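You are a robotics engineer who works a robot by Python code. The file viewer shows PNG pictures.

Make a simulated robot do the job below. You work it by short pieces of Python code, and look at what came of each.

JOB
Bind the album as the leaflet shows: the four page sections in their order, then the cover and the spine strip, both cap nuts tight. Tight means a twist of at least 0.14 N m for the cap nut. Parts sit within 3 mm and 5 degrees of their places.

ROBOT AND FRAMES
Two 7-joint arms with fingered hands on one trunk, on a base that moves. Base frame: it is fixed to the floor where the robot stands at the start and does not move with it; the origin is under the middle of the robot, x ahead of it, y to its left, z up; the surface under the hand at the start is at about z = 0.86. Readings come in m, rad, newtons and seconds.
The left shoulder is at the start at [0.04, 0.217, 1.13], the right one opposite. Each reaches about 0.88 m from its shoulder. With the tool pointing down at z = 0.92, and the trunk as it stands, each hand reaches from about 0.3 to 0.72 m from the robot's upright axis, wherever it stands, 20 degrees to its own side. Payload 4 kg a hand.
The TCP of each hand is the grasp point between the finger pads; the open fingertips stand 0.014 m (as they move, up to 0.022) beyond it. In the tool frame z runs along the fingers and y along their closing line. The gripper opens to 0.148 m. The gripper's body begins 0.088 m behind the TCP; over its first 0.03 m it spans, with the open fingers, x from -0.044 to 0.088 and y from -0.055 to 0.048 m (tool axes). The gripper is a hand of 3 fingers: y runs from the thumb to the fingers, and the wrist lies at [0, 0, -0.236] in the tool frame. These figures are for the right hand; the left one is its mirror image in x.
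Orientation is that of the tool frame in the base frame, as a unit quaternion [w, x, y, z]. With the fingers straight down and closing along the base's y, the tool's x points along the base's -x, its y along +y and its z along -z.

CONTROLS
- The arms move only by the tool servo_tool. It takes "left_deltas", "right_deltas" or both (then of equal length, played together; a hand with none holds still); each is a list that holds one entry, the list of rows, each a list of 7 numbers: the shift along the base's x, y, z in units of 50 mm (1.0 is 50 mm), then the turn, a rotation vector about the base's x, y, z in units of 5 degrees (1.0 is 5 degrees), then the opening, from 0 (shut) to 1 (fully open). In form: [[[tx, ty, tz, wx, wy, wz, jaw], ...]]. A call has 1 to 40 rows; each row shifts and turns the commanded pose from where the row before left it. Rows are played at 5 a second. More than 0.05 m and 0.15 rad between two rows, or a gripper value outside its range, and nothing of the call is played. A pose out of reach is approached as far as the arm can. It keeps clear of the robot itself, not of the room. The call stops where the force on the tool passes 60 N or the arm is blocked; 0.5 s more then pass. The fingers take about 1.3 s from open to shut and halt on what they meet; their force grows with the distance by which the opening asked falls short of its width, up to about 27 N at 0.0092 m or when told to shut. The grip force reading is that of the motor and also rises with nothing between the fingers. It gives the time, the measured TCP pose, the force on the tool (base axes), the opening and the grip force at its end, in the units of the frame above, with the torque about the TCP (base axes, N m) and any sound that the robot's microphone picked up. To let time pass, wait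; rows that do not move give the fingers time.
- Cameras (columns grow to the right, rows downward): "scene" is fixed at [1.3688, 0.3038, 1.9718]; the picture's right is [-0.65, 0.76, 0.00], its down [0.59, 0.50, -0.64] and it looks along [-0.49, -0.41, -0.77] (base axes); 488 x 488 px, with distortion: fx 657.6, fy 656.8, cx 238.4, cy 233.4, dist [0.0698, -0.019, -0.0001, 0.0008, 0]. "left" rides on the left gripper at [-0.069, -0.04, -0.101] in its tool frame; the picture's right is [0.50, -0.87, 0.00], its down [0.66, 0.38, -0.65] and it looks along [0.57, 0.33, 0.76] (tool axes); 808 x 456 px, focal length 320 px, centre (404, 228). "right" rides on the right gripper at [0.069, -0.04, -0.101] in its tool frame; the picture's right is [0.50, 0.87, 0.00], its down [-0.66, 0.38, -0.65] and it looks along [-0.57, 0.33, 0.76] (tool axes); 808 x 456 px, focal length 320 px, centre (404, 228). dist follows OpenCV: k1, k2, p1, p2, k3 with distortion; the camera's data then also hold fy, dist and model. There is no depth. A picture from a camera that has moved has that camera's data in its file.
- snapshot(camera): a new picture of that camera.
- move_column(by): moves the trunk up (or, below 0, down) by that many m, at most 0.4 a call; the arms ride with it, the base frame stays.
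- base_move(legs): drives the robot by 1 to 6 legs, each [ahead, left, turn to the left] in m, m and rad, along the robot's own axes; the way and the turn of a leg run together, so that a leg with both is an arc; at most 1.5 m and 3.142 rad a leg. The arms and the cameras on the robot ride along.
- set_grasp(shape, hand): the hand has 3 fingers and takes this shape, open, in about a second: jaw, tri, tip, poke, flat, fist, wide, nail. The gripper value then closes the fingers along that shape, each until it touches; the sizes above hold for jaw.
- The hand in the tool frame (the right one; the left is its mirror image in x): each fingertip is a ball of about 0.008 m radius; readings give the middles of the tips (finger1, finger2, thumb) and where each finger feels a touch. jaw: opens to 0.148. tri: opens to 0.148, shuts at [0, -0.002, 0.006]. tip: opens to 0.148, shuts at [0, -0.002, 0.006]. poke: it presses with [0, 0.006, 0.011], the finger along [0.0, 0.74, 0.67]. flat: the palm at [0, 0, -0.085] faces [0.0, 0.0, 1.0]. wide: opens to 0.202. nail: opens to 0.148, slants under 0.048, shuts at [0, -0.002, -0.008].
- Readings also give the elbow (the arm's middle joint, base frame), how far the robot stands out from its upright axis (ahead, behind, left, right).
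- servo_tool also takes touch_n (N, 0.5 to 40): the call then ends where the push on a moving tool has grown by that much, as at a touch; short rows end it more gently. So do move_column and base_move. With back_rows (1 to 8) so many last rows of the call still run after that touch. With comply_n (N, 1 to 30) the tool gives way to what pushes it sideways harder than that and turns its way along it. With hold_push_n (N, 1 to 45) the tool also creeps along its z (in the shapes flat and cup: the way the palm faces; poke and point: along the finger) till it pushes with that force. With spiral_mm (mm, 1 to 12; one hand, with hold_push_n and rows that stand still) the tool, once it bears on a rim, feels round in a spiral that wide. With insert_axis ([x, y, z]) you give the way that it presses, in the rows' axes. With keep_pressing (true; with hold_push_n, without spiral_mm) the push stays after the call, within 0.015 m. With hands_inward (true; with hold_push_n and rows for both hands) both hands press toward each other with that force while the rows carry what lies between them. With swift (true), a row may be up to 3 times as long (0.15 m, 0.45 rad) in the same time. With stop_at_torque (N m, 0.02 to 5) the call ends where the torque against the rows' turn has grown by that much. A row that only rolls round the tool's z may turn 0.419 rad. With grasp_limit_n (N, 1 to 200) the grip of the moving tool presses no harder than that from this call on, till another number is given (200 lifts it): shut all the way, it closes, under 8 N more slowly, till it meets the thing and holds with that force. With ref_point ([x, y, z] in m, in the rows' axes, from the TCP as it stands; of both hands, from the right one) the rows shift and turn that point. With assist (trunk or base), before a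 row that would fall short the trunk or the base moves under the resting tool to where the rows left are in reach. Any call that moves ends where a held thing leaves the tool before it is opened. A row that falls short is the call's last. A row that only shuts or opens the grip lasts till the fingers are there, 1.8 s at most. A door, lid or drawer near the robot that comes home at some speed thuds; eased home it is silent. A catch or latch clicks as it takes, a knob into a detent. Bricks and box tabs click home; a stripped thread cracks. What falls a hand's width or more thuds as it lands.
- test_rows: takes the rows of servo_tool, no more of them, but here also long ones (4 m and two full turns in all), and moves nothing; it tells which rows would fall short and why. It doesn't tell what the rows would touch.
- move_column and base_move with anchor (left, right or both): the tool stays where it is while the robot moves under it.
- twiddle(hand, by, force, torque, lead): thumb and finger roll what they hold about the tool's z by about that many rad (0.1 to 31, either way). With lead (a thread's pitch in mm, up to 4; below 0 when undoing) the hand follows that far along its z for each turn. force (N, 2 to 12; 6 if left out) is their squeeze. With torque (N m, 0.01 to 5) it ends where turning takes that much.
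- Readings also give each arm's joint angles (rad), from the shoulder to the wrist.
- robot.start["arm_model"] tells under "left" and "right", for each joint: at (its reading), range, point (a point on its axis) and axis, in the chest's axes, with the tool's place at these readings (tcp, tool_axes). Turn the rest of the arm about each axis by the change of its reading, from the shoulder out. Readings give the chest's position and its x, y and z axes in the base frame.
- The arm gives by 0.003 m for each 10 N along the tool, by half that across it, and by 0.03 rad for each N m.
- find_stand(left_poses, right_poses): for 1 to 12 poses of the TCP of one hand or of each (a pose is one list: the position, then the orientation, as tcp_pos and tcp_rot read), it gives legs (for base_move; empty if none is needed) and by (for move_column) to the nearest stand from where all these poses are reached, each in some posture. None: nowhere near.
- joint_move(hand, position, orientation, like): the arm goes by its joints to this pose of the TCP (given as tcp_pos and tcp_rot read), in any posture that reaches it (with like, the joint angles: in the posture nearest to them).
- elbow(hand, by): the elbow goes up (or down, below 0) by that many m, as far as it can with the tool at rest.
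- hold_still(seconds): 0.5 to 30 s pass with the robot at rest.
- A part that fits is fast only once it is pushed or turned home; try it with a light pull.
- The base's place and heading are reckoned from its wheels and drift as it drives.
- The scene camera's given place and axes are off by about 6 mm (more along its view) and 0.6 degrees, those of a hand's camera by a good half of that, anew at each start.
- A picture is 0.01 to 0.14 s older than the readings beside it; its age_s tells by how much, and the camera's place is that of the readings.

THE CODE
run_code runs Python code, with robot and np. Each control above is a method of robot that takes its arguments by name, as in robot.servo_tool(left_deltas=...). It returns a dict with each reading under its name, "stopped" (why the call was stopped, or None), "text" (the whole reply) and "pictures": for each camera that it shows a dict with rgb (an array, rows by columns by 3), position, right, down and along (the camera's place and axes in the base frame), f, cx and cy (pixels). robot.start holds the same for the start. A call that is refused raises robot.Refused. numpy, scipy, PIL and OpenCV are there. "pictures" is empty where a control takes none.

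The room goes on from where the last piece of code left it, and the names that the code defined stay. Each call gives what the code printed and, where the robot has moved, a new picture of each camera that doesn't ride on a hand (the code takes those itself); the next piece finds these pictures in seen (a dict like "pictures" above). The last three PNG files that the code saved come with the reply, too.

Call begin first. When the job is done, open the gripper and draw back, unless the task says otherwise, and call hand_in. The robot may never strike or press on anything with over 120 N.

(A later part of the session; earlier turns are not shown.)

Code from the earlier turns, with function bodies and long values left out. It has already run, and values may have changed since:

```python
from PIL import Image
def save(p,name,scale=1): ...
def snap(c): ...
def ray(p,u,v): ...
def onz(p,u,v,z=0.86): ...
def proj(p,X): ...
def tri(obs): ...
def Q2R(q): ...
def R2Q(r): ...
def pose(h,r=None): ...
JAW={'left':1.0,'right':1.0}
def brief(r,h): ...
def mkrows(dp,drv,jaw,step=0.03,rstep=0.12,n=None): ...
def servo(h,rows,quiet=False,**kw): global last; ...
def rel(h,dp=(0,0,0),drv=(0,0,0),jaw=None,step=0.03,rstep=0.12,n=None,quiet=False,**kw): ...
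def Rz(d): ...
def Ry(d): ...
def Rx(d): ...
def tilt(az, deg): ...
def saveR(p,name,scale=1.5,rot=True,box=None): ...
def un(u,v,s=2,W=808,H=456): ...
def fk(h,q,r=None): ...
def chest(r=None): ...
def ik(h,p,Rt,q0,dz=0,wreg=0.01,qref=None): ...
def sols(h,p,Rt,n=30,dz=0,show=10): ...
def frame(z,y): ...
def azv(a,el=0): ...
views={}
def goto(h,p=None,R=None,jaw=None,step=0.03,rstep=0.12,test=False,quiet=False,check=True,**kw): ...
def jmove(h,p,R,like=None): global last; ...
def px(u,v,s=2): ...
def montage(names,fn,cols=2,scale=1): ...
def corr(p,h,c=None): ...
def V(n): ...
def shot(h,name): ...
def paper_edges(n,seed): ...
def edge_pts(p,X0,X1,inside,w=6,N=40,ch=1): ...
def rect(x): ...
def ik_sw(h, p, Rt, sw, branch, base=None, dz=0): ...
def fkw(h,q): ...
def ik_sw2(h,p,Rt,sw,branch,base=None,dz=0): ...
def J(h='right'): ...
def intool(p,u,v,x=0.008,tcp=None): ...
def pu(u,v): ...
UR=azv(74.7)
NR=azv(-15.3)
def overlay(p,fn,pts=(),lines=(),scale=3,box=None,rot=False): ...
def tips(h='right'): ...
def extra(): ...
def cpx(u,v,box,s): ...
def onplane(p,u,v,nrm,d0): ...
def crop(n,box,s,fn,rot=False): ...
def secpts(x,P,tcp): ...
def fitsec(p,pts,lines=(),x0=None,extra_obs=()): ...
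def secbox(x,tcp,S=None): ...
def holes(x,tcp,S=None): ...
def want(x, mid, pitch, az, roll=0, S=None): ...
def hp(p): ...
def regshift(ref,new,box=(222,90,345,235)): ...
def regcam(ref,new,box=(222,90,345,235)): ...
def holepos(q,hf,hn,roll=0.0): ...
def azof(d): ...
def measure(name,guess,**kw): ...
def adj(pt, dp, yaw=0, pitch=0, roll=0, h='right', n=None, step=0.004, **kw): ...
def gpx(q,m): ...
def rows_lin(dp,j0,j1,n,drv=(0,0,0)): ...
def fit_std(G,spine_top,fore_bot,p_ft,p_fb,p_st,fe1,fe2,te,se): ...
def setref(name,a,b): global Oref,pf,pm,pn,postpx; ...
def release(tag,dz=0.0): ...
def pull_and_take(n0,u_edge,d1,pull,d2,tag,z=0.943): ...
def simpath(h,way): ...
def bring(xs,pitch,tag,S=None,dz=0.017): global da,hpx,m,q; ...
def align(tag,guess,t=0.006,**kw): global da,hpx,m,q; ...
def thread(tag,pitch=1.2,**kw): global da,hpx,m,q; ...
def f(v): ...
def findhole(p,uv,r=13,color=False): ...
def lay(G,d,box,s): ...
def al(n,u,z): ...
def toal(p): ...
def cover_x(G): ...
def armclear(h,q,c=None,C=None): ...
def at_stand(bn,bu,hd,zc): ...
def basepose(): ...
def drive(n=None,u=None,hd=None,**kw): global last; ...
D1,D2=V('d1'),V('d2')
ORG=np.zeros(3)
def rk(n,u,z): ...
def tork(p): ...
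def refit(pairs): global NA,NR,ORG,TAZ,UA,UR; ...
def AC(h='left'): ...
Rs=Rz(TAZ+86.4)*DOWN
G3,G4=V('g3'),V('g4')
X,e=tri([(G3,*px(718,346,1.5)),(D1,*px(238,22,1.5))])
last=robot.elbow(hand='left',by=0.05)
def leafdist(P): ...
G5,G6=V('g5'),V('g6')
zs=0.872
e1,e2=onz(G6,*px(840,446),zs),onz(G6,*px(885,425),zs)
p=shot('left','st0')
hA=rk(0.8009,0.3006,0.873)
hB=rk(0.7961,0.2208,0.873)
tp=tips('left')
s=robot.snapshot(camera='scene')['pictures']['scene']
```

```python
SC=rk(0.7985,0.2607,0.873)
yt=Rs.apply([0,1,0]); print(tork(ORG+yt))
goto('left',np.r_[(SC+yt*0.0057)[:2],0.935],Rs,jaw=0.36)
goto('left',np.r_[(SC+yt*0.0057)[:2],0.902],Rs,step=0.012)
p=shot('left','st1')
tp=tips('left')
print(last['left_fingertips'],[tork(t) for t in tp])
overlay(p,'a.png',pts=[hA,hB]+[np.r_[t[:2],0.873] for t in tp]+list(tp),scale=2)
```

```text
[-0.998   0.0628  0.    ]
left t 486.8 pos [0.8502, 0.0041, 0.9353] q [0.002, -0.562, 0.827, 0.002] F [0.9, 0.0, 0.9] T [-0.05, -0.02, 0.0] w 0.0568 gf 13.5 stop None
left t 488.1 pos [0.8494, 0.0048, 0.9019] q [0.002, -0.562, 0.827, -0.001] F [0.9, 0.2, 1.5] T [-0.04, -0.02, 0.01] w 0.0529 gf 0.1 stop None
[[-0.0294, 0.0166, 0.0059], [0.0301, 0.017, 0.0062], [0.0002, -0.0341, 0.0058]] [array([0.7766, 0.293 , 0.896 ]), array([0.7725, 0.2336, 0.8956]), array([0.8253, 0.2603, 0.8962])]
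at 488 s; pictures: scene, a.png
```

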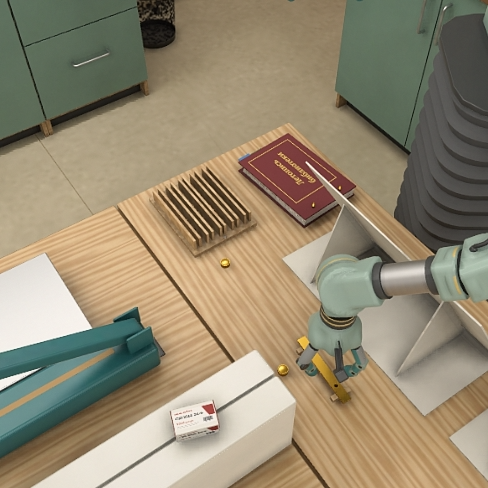

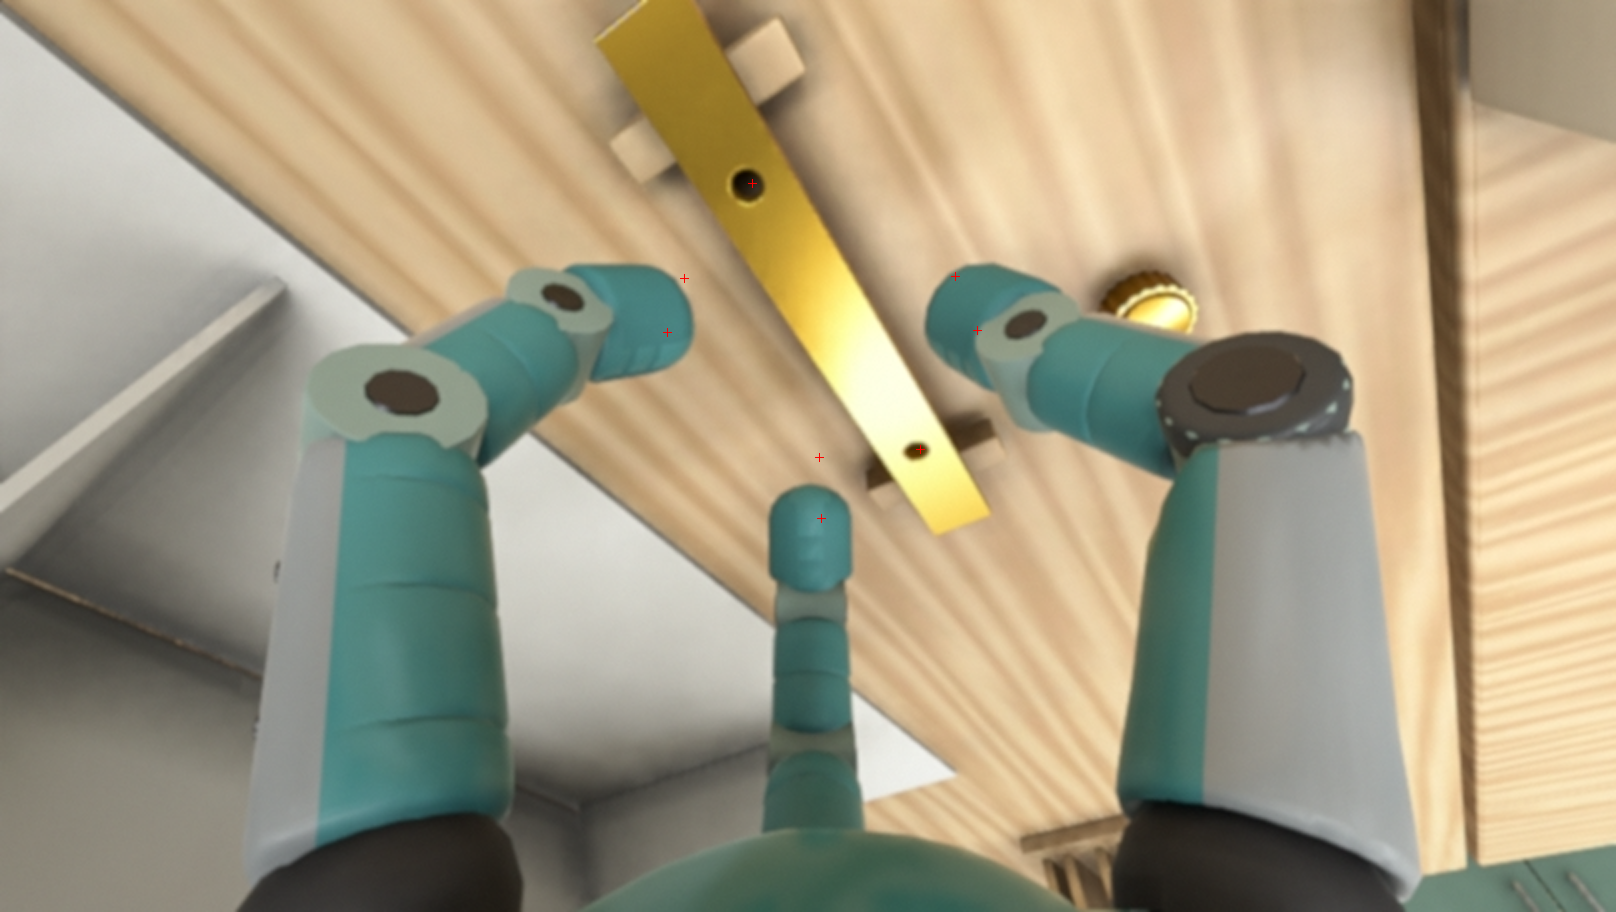

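```python
a,b=holepos(p,px(746,187),px(916,451)); print(tork(a),tork(b))
goto('left',np.r_[(SC+yt*0.0057)[:2],0.884],Rs,step=0.008)
p=shot('left','st2'); overlay(p,'a.png',pts=[a,b],scale=2)
r=rel('left',(0,0,-0.014),step=0.001,touch_n=2.5); extra()
print([tork(t) for t in tips('left')])
p=shot('left','st3'); overlay(p,'b.png',pts=[a,b],scale=2)
```

```text
[0.7994 0.3005 0.8727] [0.7949 0.2206 0.8727]
left t 489.0 pos [0.8488, 0.0018, 0.8851] q [-0.003, -0.562, 0.827, 0.0] F [-0.2, 0.2, -0.2] T [-0.01, -0.02, 0.0] w 0.0529 gf 0.0 stop None
left t 491.8 pos [0.8505, 0.0012, 0.8755] q [-0.003, -0.561, 0.828, 0.0] F [0.7, 0.0, 0.5] T [0.03, -0.01, 0.0] w 0.0527 gf 0.0 stop stopped in row 12 (left hand): the force on the tool changed by as much as was asked; the commanded pose now lies on the row's line, as far along as the tool got
['left_touch: [[-0.0326, 0.0133, 0.016], -, -]', "stopped in row 12 (left hand): the force on the tool changed by as much as was asked; the commanded pose now lies on the row's line, as far along as the tool got"]
[array([0.7788, 0.2899, 0.8695]), array([0.7745, 0.2306, 0.8695]), array([0.8274, 0.2571, 0.8696])]
at 492 s; pictures: scene, a.png, b.png
```

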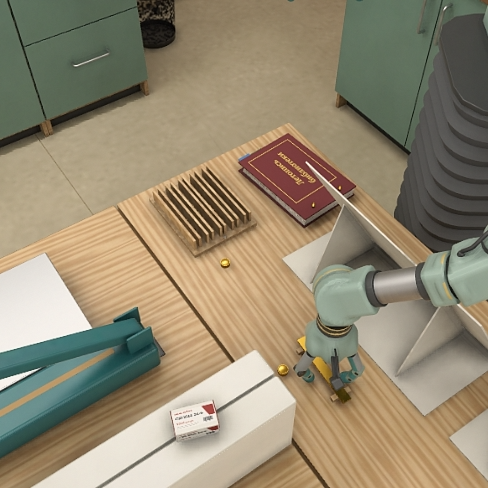

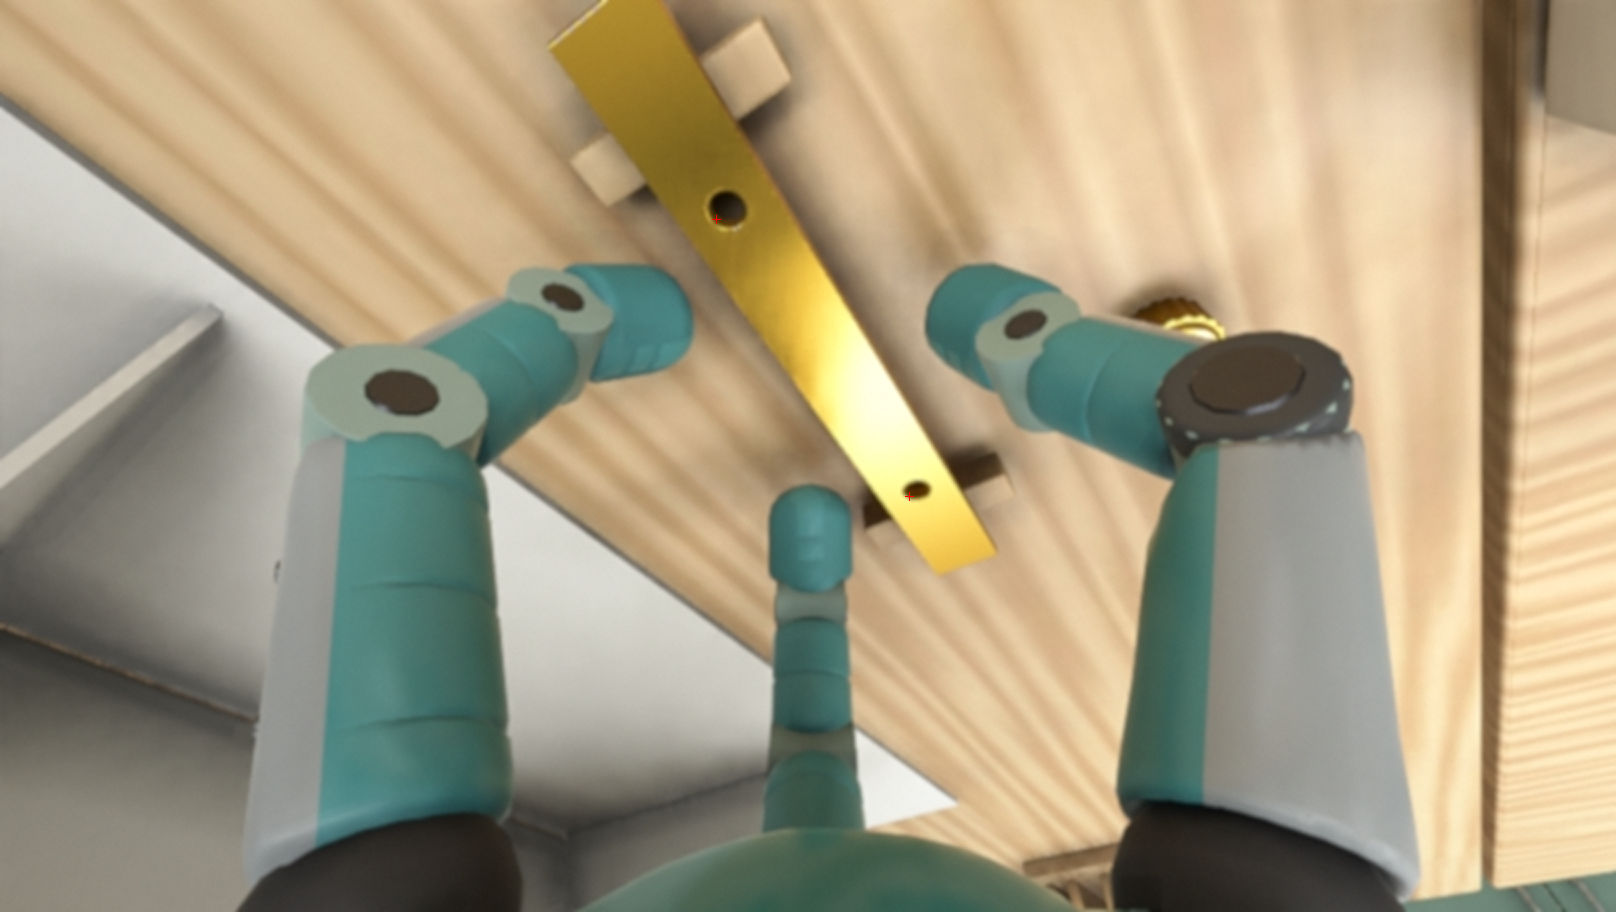

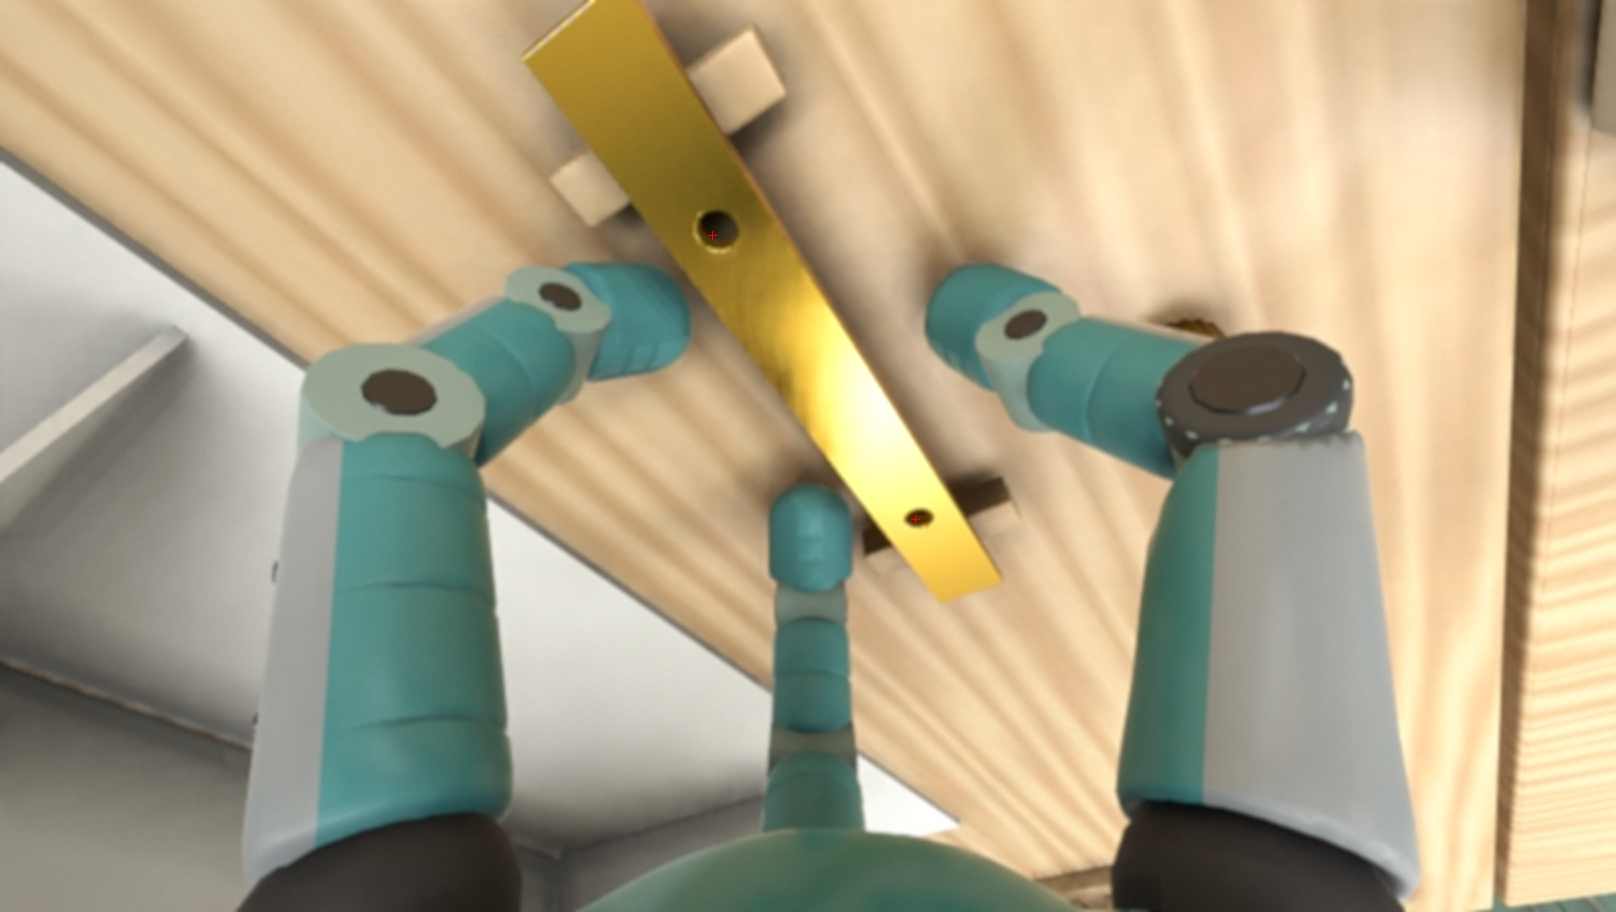

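```python
def intool(h,X):
    p,Rr=pose(h); return Rr.inv().apply(np.array(X)-p)
a,b=holepos(p,px(715,230),px(918,517)); print(intool('left',a),intool('left',b))
rel('left',-yt*(-0.001)+np.array([0,0,0.005]),n=2)
rel('left',n=2)
p=shot('left','st4')
r=servo('left',rows_lin((0,0,0),JAW['left'],0.0,10)+[[0,0,0,0,0,0,0.0]]*2,grasp_limit_n=8); extra()
print(last['left_fingertips'])
p=shot('left','st5'); overlay(p,'b.png',scale=2)
```

```text
[-0.0418 -0.0043  0.0024] [ 0.0382 -0.005   0.0028]
left t 492.6 pos [0.8494, 0.0026, 0.8797] q [-0.003, -0.562, 0.827, 0.0] F [0.5, 0.8, 0.4] T [0.0, 0.0, 0.03] w 0.0527 gf 0.1 stop None
left t 493.1 pos [0.8495, 0.0025, 0.8796] q [-0.003, -0.562, 0.827, 0.0] F [0.4, -0.2, -0.3] T [0.0, -0.01, -0.02] w 0.0527 gf 0.0 stop None
left t 496.9 pos [0.8494, 0.0015, 0.8808] q [-0.003, -0.561, 0.828, -0.001] F [1.0, -0.4, 3.0] T [0.0, -0.01, -0.04] w 0.0241 gf 8.1 stop None
['left_mean force: [0.1, -0.02, 0.84]', 'left_touch: [[-0.0109, 0.003, 0.0088], [0.0104, 0.0024, 0.0095], [-0.0002, -0.0154, 0.0067]]', 'right_mean force: [-0.13, 0.02, 0.02]']
[[-0.0095, 0.0094, 0.0032], [0.0095, 0.009, 0.0026], [-0.0001, -0.0207, 0.0045]]
at 497 s; pictures: scene, b.png
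```

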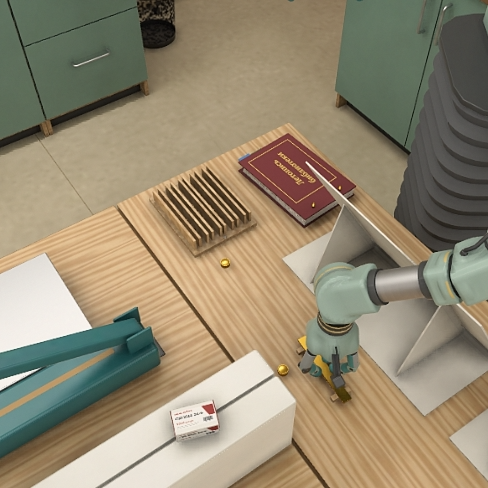

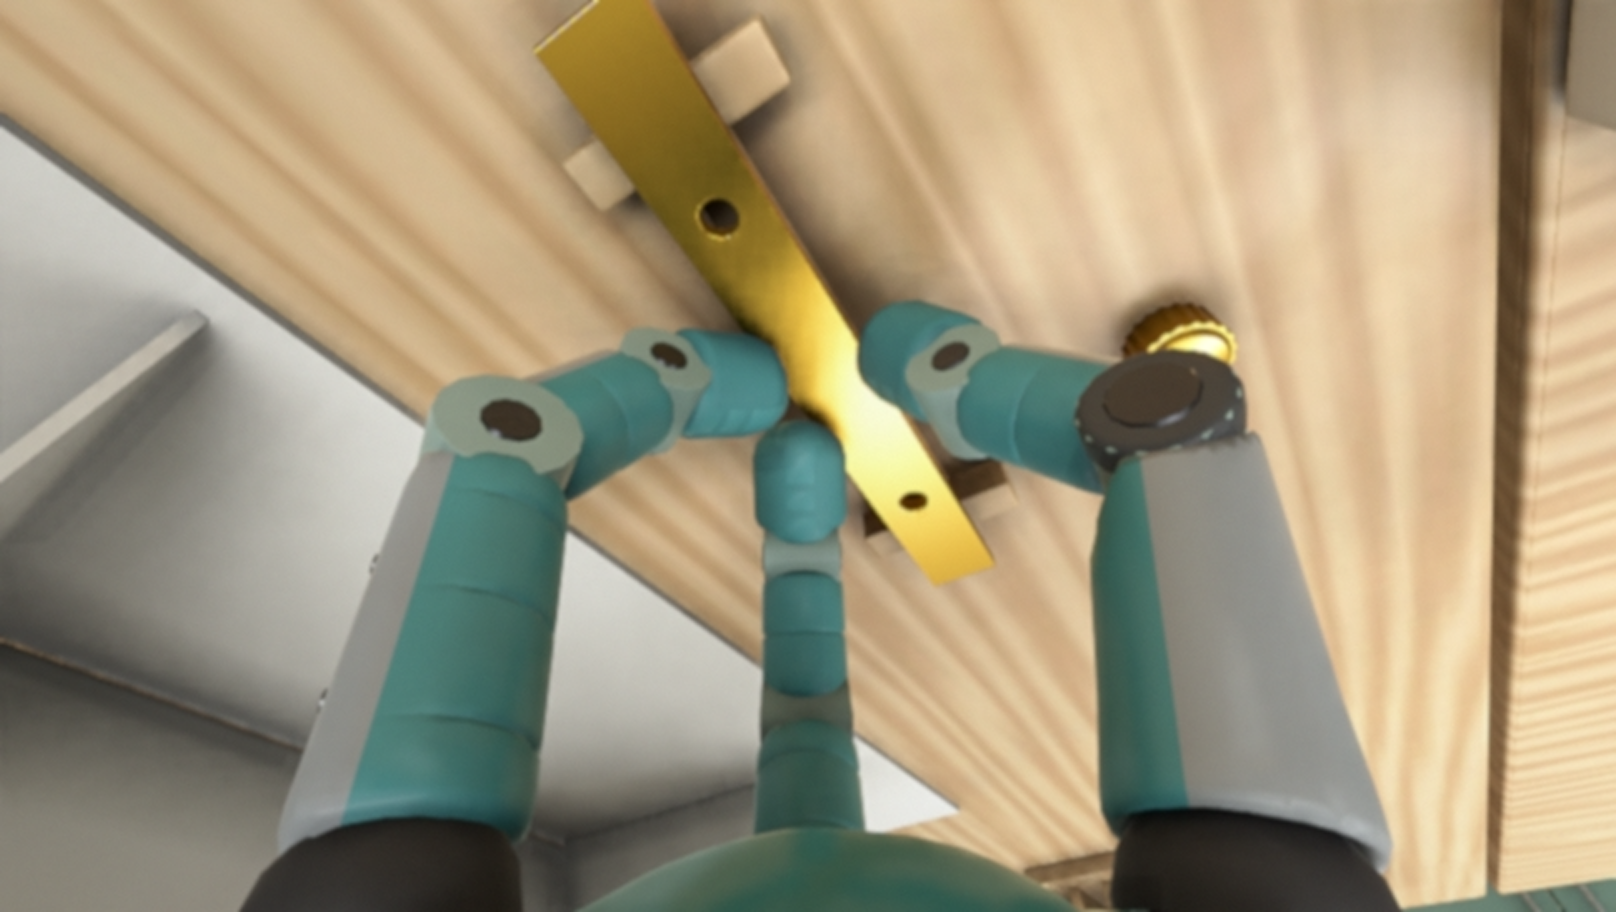

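```python
r=servo('left',rows_lin((0,0,0),0.16,0.3,5)+[[0,0,0,0,0,0,0.3]]*2); extra()
print(last['left_fingertips'])
rel('left',(0,0,-0.0032),n=2); rel('left',n=2); extra()
p=shot('left','st6'); overlay(p,'a.png',scale=2)
r=servo('left',rows_lin((0,0,0),JAW['left'],0.0,10)+[[0,0,0,0,0,0,0.0]]*2,grasp_limit_n=8); extra()
print(last['left_fingertips'])
p=shot('left','st7'); overlay(p,'b.png',scale=2)
```

```text
left t 499.1 pos [0.8498, 0.0011, 0.8801] q [-0.003, -0.561, 0.828, -0.001] F [0.1, -0.5, -0.7] T [0.01, 0.01, 0.05] w 0.044 gf 0.0 stop None
['left_mean force: [0.05, -0.01, 0.56]', 'right_mean force: [0.05, -0.09, 0.05]']
[[-0.0266, 0.015, 0.0059], [0.0251, 0.0147, 0.0056], [0.0002, -0.0303, 0.0058]]
left t 500.1 pos [0.849, 0.0035, 0.8761] q [-0.003, -0.561, 0.828, -0.001] F [0.1, 0.0, -0.6] T [-0.01, -0.02, 0.03] w 0.044 gf 0.0 stop None
left t 500.6 pos [0.8489, 0.0032, 0.8764] q [-0.003, -0.561, 0.828, -0.001] F [1.1, -0.2, 0.5] T [0.01, -0.01, 0.0] w 0.044 gf 0.0 stop None
['left_mean force: [-0.28, 0.1, -0.01]', 'right_mean force: [0.28, -0.29, 0.2]']
left t 504.4 pos [0.8489, 0.0033, 0.8765] q [-0.003, -0.561, 0.828, -0.001] F [-1.0, -0.2, -0.2] T [0.0, 0.0, -0.04] w 0.0258 gf 7.3 stop None
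['left_mean force: [-0.01, -0.03, 0.14]', 'left_touch: [[-0.0129, 0.0022, 0.0041], [0.0116, 0.0025, 0.0037], [-0.0001, -0.0159, 0.0046]]', 'right_mean force: [-0.06, -0.04, 0.0]']
[[-0.0135, 0.0082, 0.0041], [0.0119, 0.0082, 0.0036], [-0.0006, -0.0213, 0.005]]
at 504 s; pictures: scene, a.png, b.png
```

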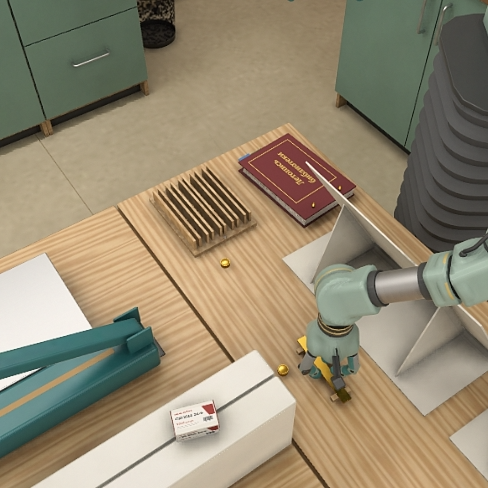

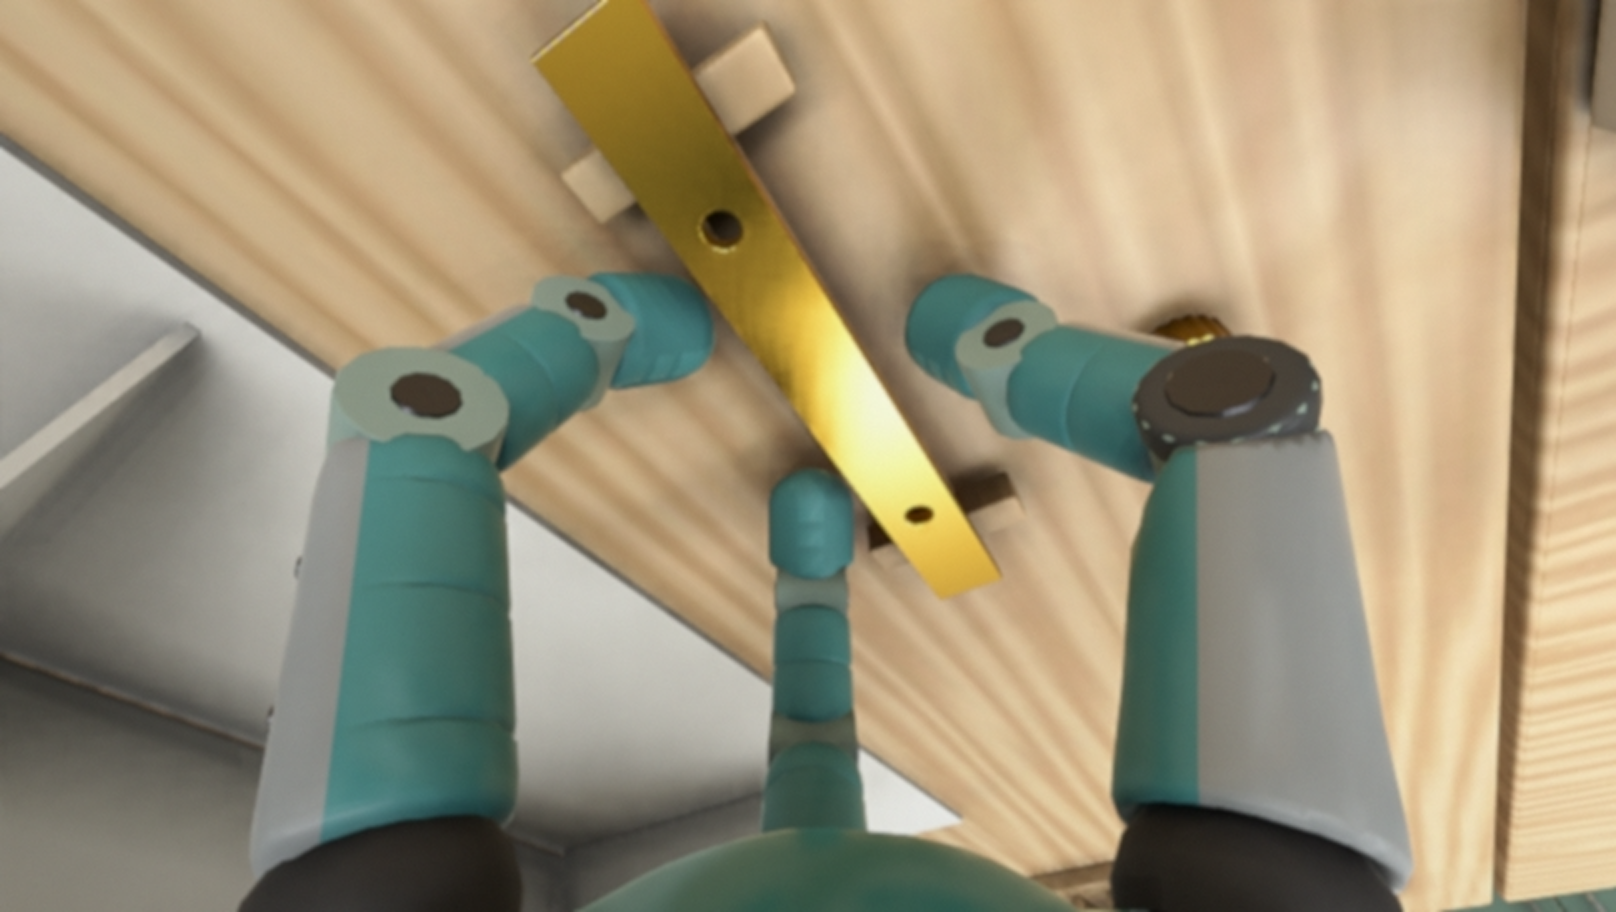

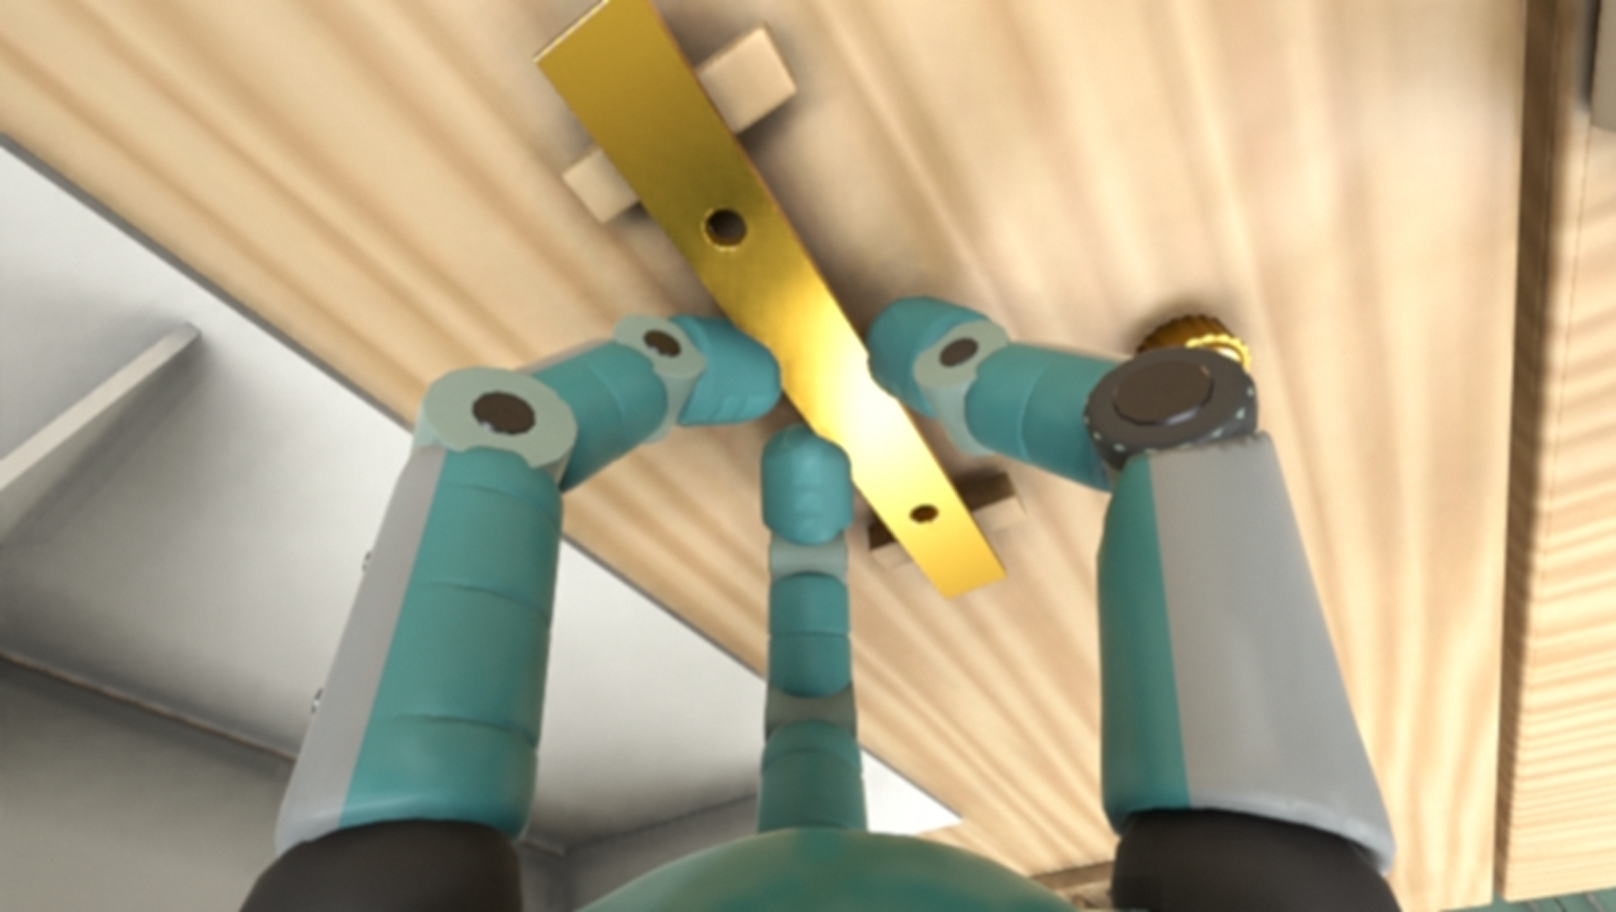

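```python
r=servo('left',rows_lin((0,0,0),0.17,0.33,5)+[[0,0,0,0,0,0,0.33]]*2)
rel('left',(0,0,0.04),step=0.01)
last=robot.set_grasp(shape='nail',hand='left'); JAW['left']=1.0; print(last['left_fingertips'],last['left_width'])
for j in (0.36,0.28,0.2,0.13):
    rel('left',jaw=j,n=1,quiet=True,grasp_limit_n=200); rel('left',n=2,quiet=True)
    print(j,last['left_width'],last['left_fingertips']); shot('left','nl%d'%int(j*100))
montage(['nl36','nl28','nl20','nl13'],'a.png')
```

```text
left t 507.0 pos [0.8489, 0.0033, 0.8764] q [-0.003, -0.561, 0.828, -0.001] F [-0.5, -0.3, 0.4] T [-0.02, 0.01, 0.0] w 0.0496 gf 0.0 stop None
left t 508.3 pos [0.8482, 0.0033, 0.9173] q [-0.004, -0.561, 0.828, -0.001] F [1.0, 0.0, -0.1] T [0.02, -0.01, 0.02] w 0.0496 gf 0.1 stop None
[[-0.0699, 0.0397, 0.0069], [0.0703, 0.0401, 0.0054], [-0.0001, -0.0797, 0.0057]] 0.1366
0.36 0.0528 [[-0.03, 0.0173, -0.0052], [0.0304, 0.0163, -0.0049], [-0.0005, -0.0345, -0.0054]]
0.28 0.0411 [[-0.0246, 0.0142, -0.0079], [0.0255, 0.014, -0.0077], [0.0007, -0.0291, -0.0077]]
0.2 0.029 [[-0.0203, 0.0127, -0.0094], [0.0198, 0.0104, -0.0084], [-0.0002, -0.0223, -0.0082]]
0.13 0.0186 [[-0.0148, 0.0091, -0.0081], [0.0153, 0.0087, -0.0087], [-0.0001, -0.0183, -0.0073]]
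at 517 s; pictures: scene, a.png
```

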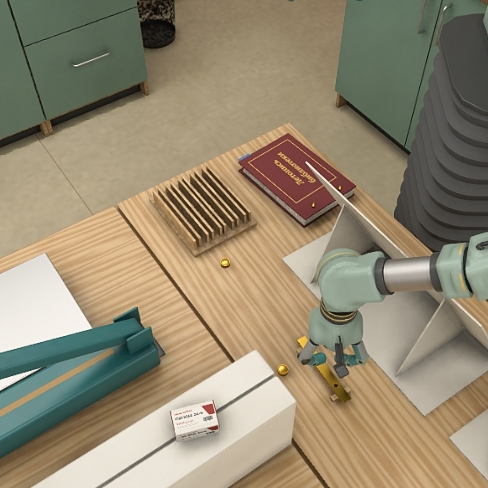

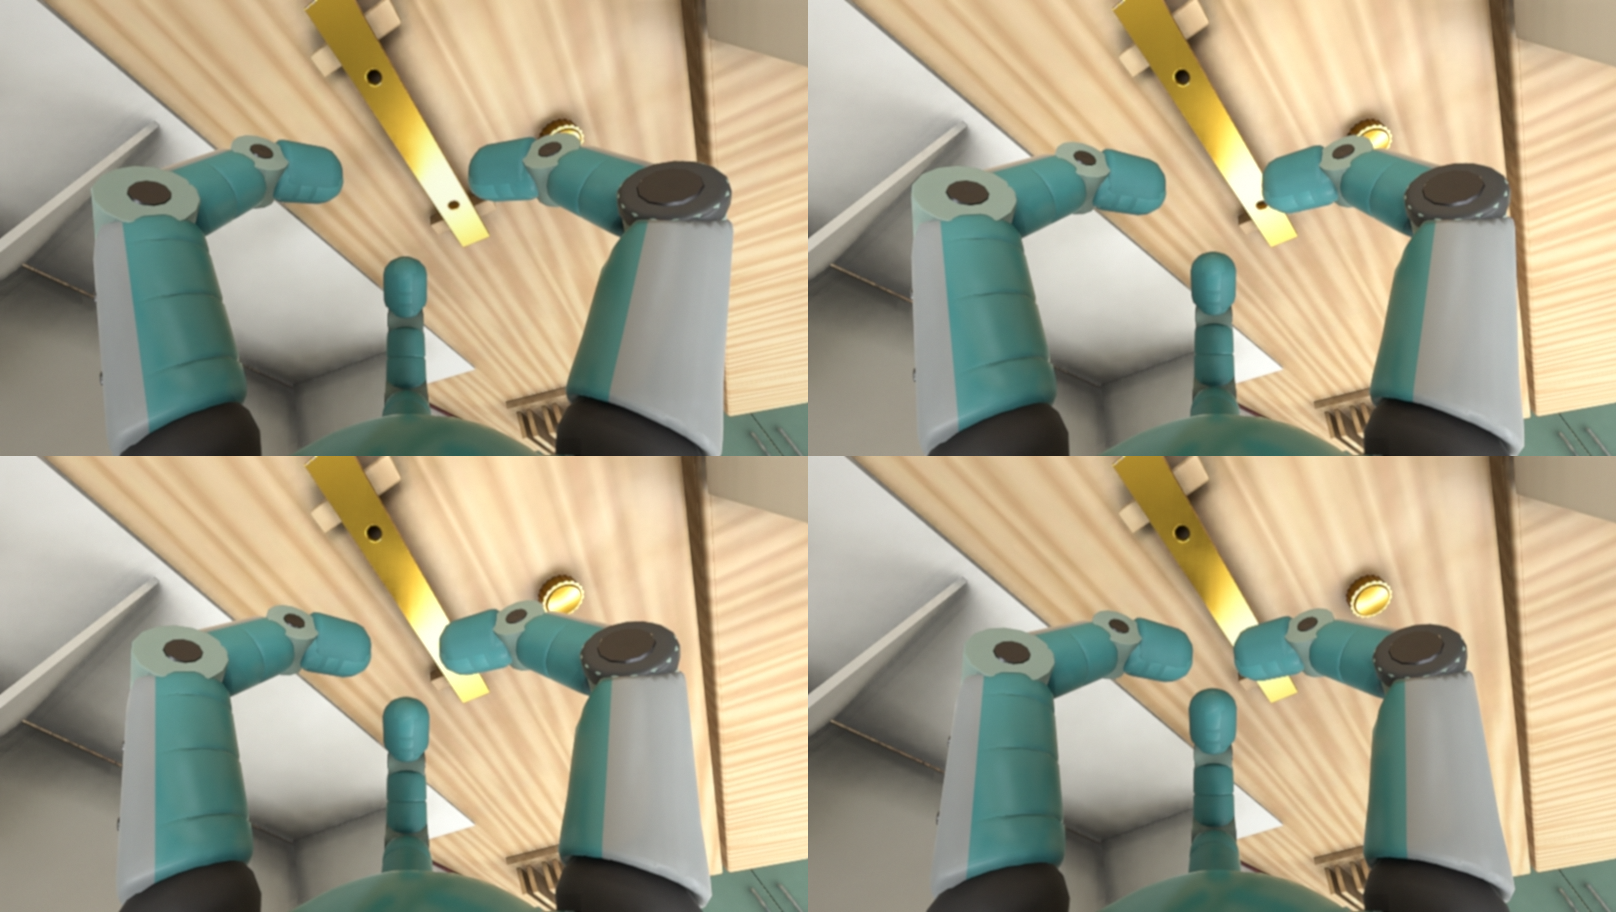

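```python
rel('left',jaw=0.31,n=1,quiet=True); rel('left',n=2,quiet=True)
p=shot('left','nl'); 
uvA,_=findhole(p,(374,77),r=11,color=False) if False else ((374,77),0)
a,b=holepos(p,(374,76.5),(453,204.5)); print(intool('left',a),intool('left',b),tork(a),tork(b))
SC=(a+b)/2
goto('left',np.r_[(SC+yt*0.006)[:2],0.882],Rs,step=0.008)
p=shot('left','st8'); overlay(p,'a.png',scale=2)
r=rel('left',(0,0,-0.022),step=0.001,touch_n=2.5); extra(); print(last['left_fingertips'])
p=shot('left','st9'); overlay(p,'b.png',scale=2)
```

```text
[-0.0413 -0.007   0.0444] [ 0.0387 -0.0072  0.0449] [0.8002 0.3012 0.8724] [0.7954 0.2213 0.8724]
left t 520.2 pos [0.8516, 0.0027, 0.8818] q [0.001, -0.562, 0.827, 0.0] F [0.2, -0.2, -0.2] T [0.01, 0.05, -0.02] w 0.0476 gf 0.1 stop None
left t 524.8 pos [0.8504, 0.0018, 0.8614] q [0.001, -0.562, 0.827, 0.0] F [-0.6, -0.4, 0.4] T [-0.03, 0.0, 0.01] w 0.0476 gf 0.0 stop None
[]
[[-0.0267, 0.016, -0.0078], [0.0271, 0.0158, -0.0077], [0.0005, -0.031, -0.0084]]
at 525 s; pictures: scene, a.png, b.png
```

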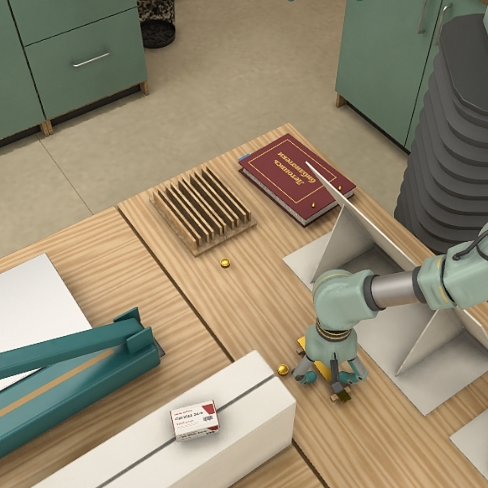

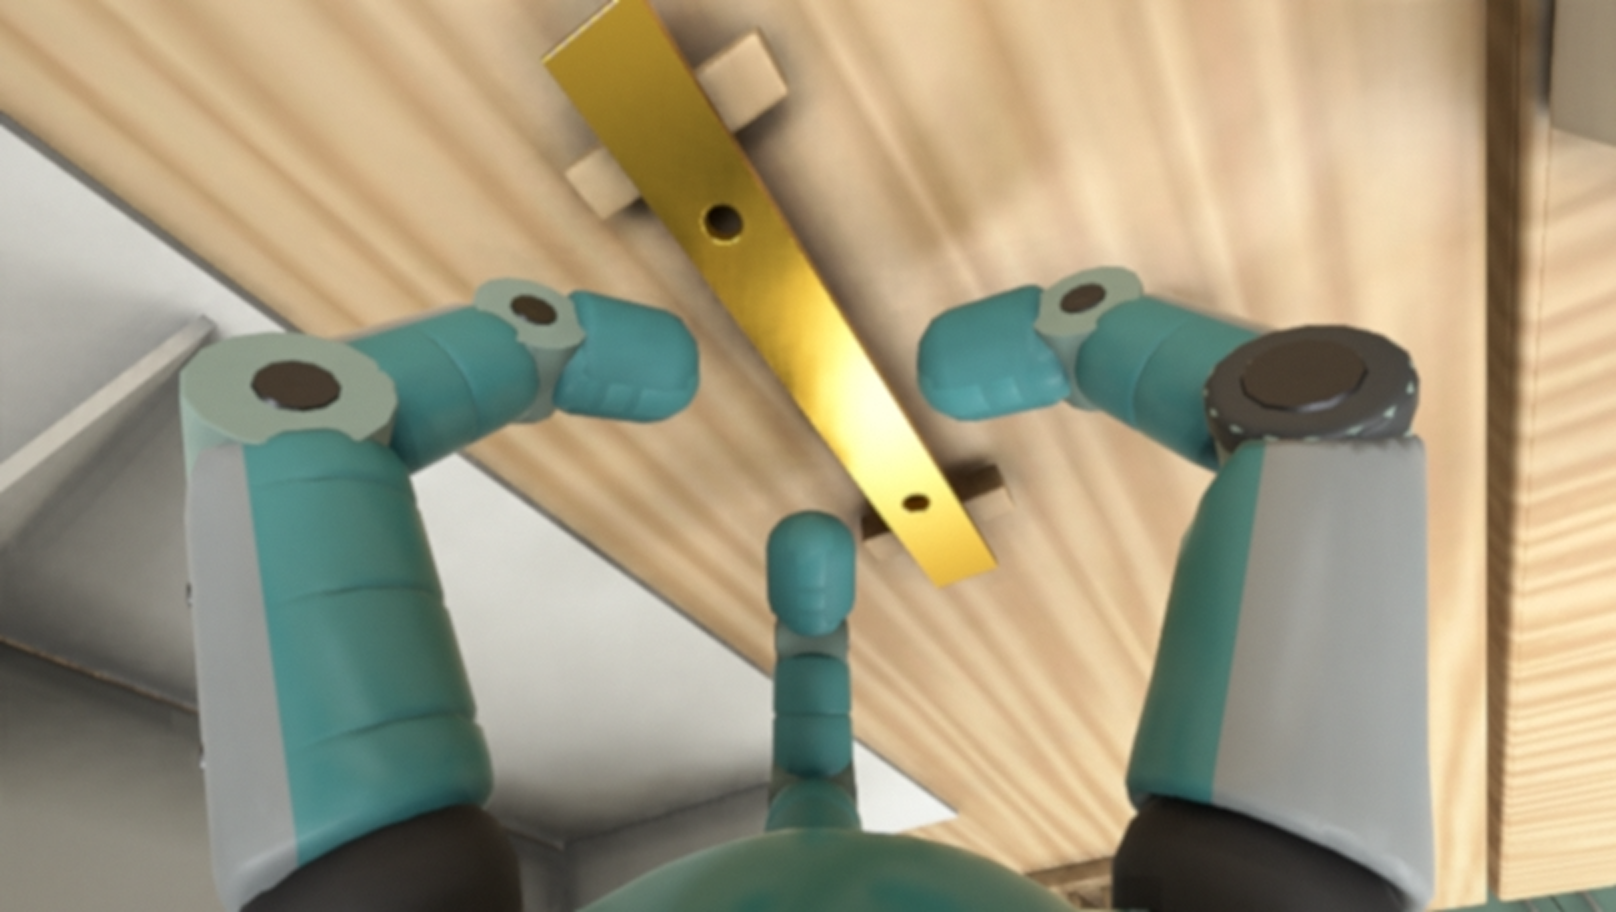

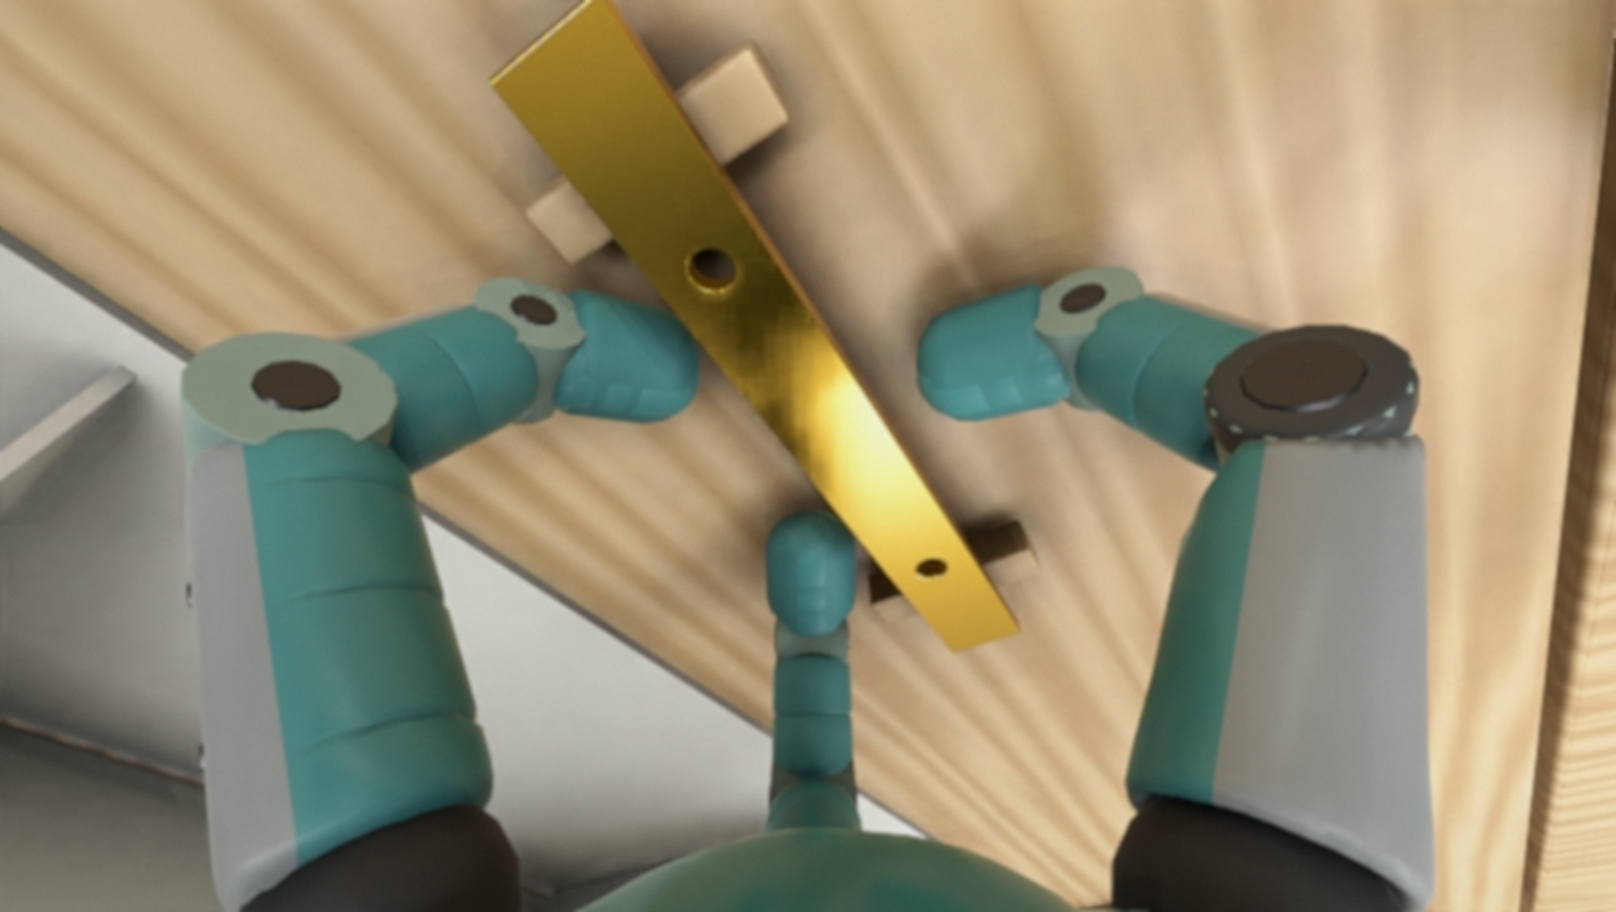

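```python
r=rel('left',(0,0,-0.007),step=0.0007,touch_n=2.0); extra(); print(last['left_fingertips'])
p=shot('left','st10'); overlay(p,'b.png',scale=2)
```

```text
left t 525.9 pos [0.8496, 0.0003, 0.8608] q [0.001, -0.562, 0.827, 0.001] F [0.3, 0.1, -1.0] T [-0.02, -0.03, -0.01] w 0.0478 gf 0.0 stop stopped in row 3 (left hand): the force on the tool changed by as much as was asked; the commanded pose now lies on the row's line, as far along as the tool got
["stopped in row 3 (left hand): the force on the tool changed by as much as was asked; the commanded pose now lies on the row's line, as far along as the tool got"]
[[-0.0267, 0.016, -0.0078], [0.0271, 0.0158, -0.0077], [0.0005, -0.031, -0.0084]]
at 526 s; pictures: scene, b.png
```

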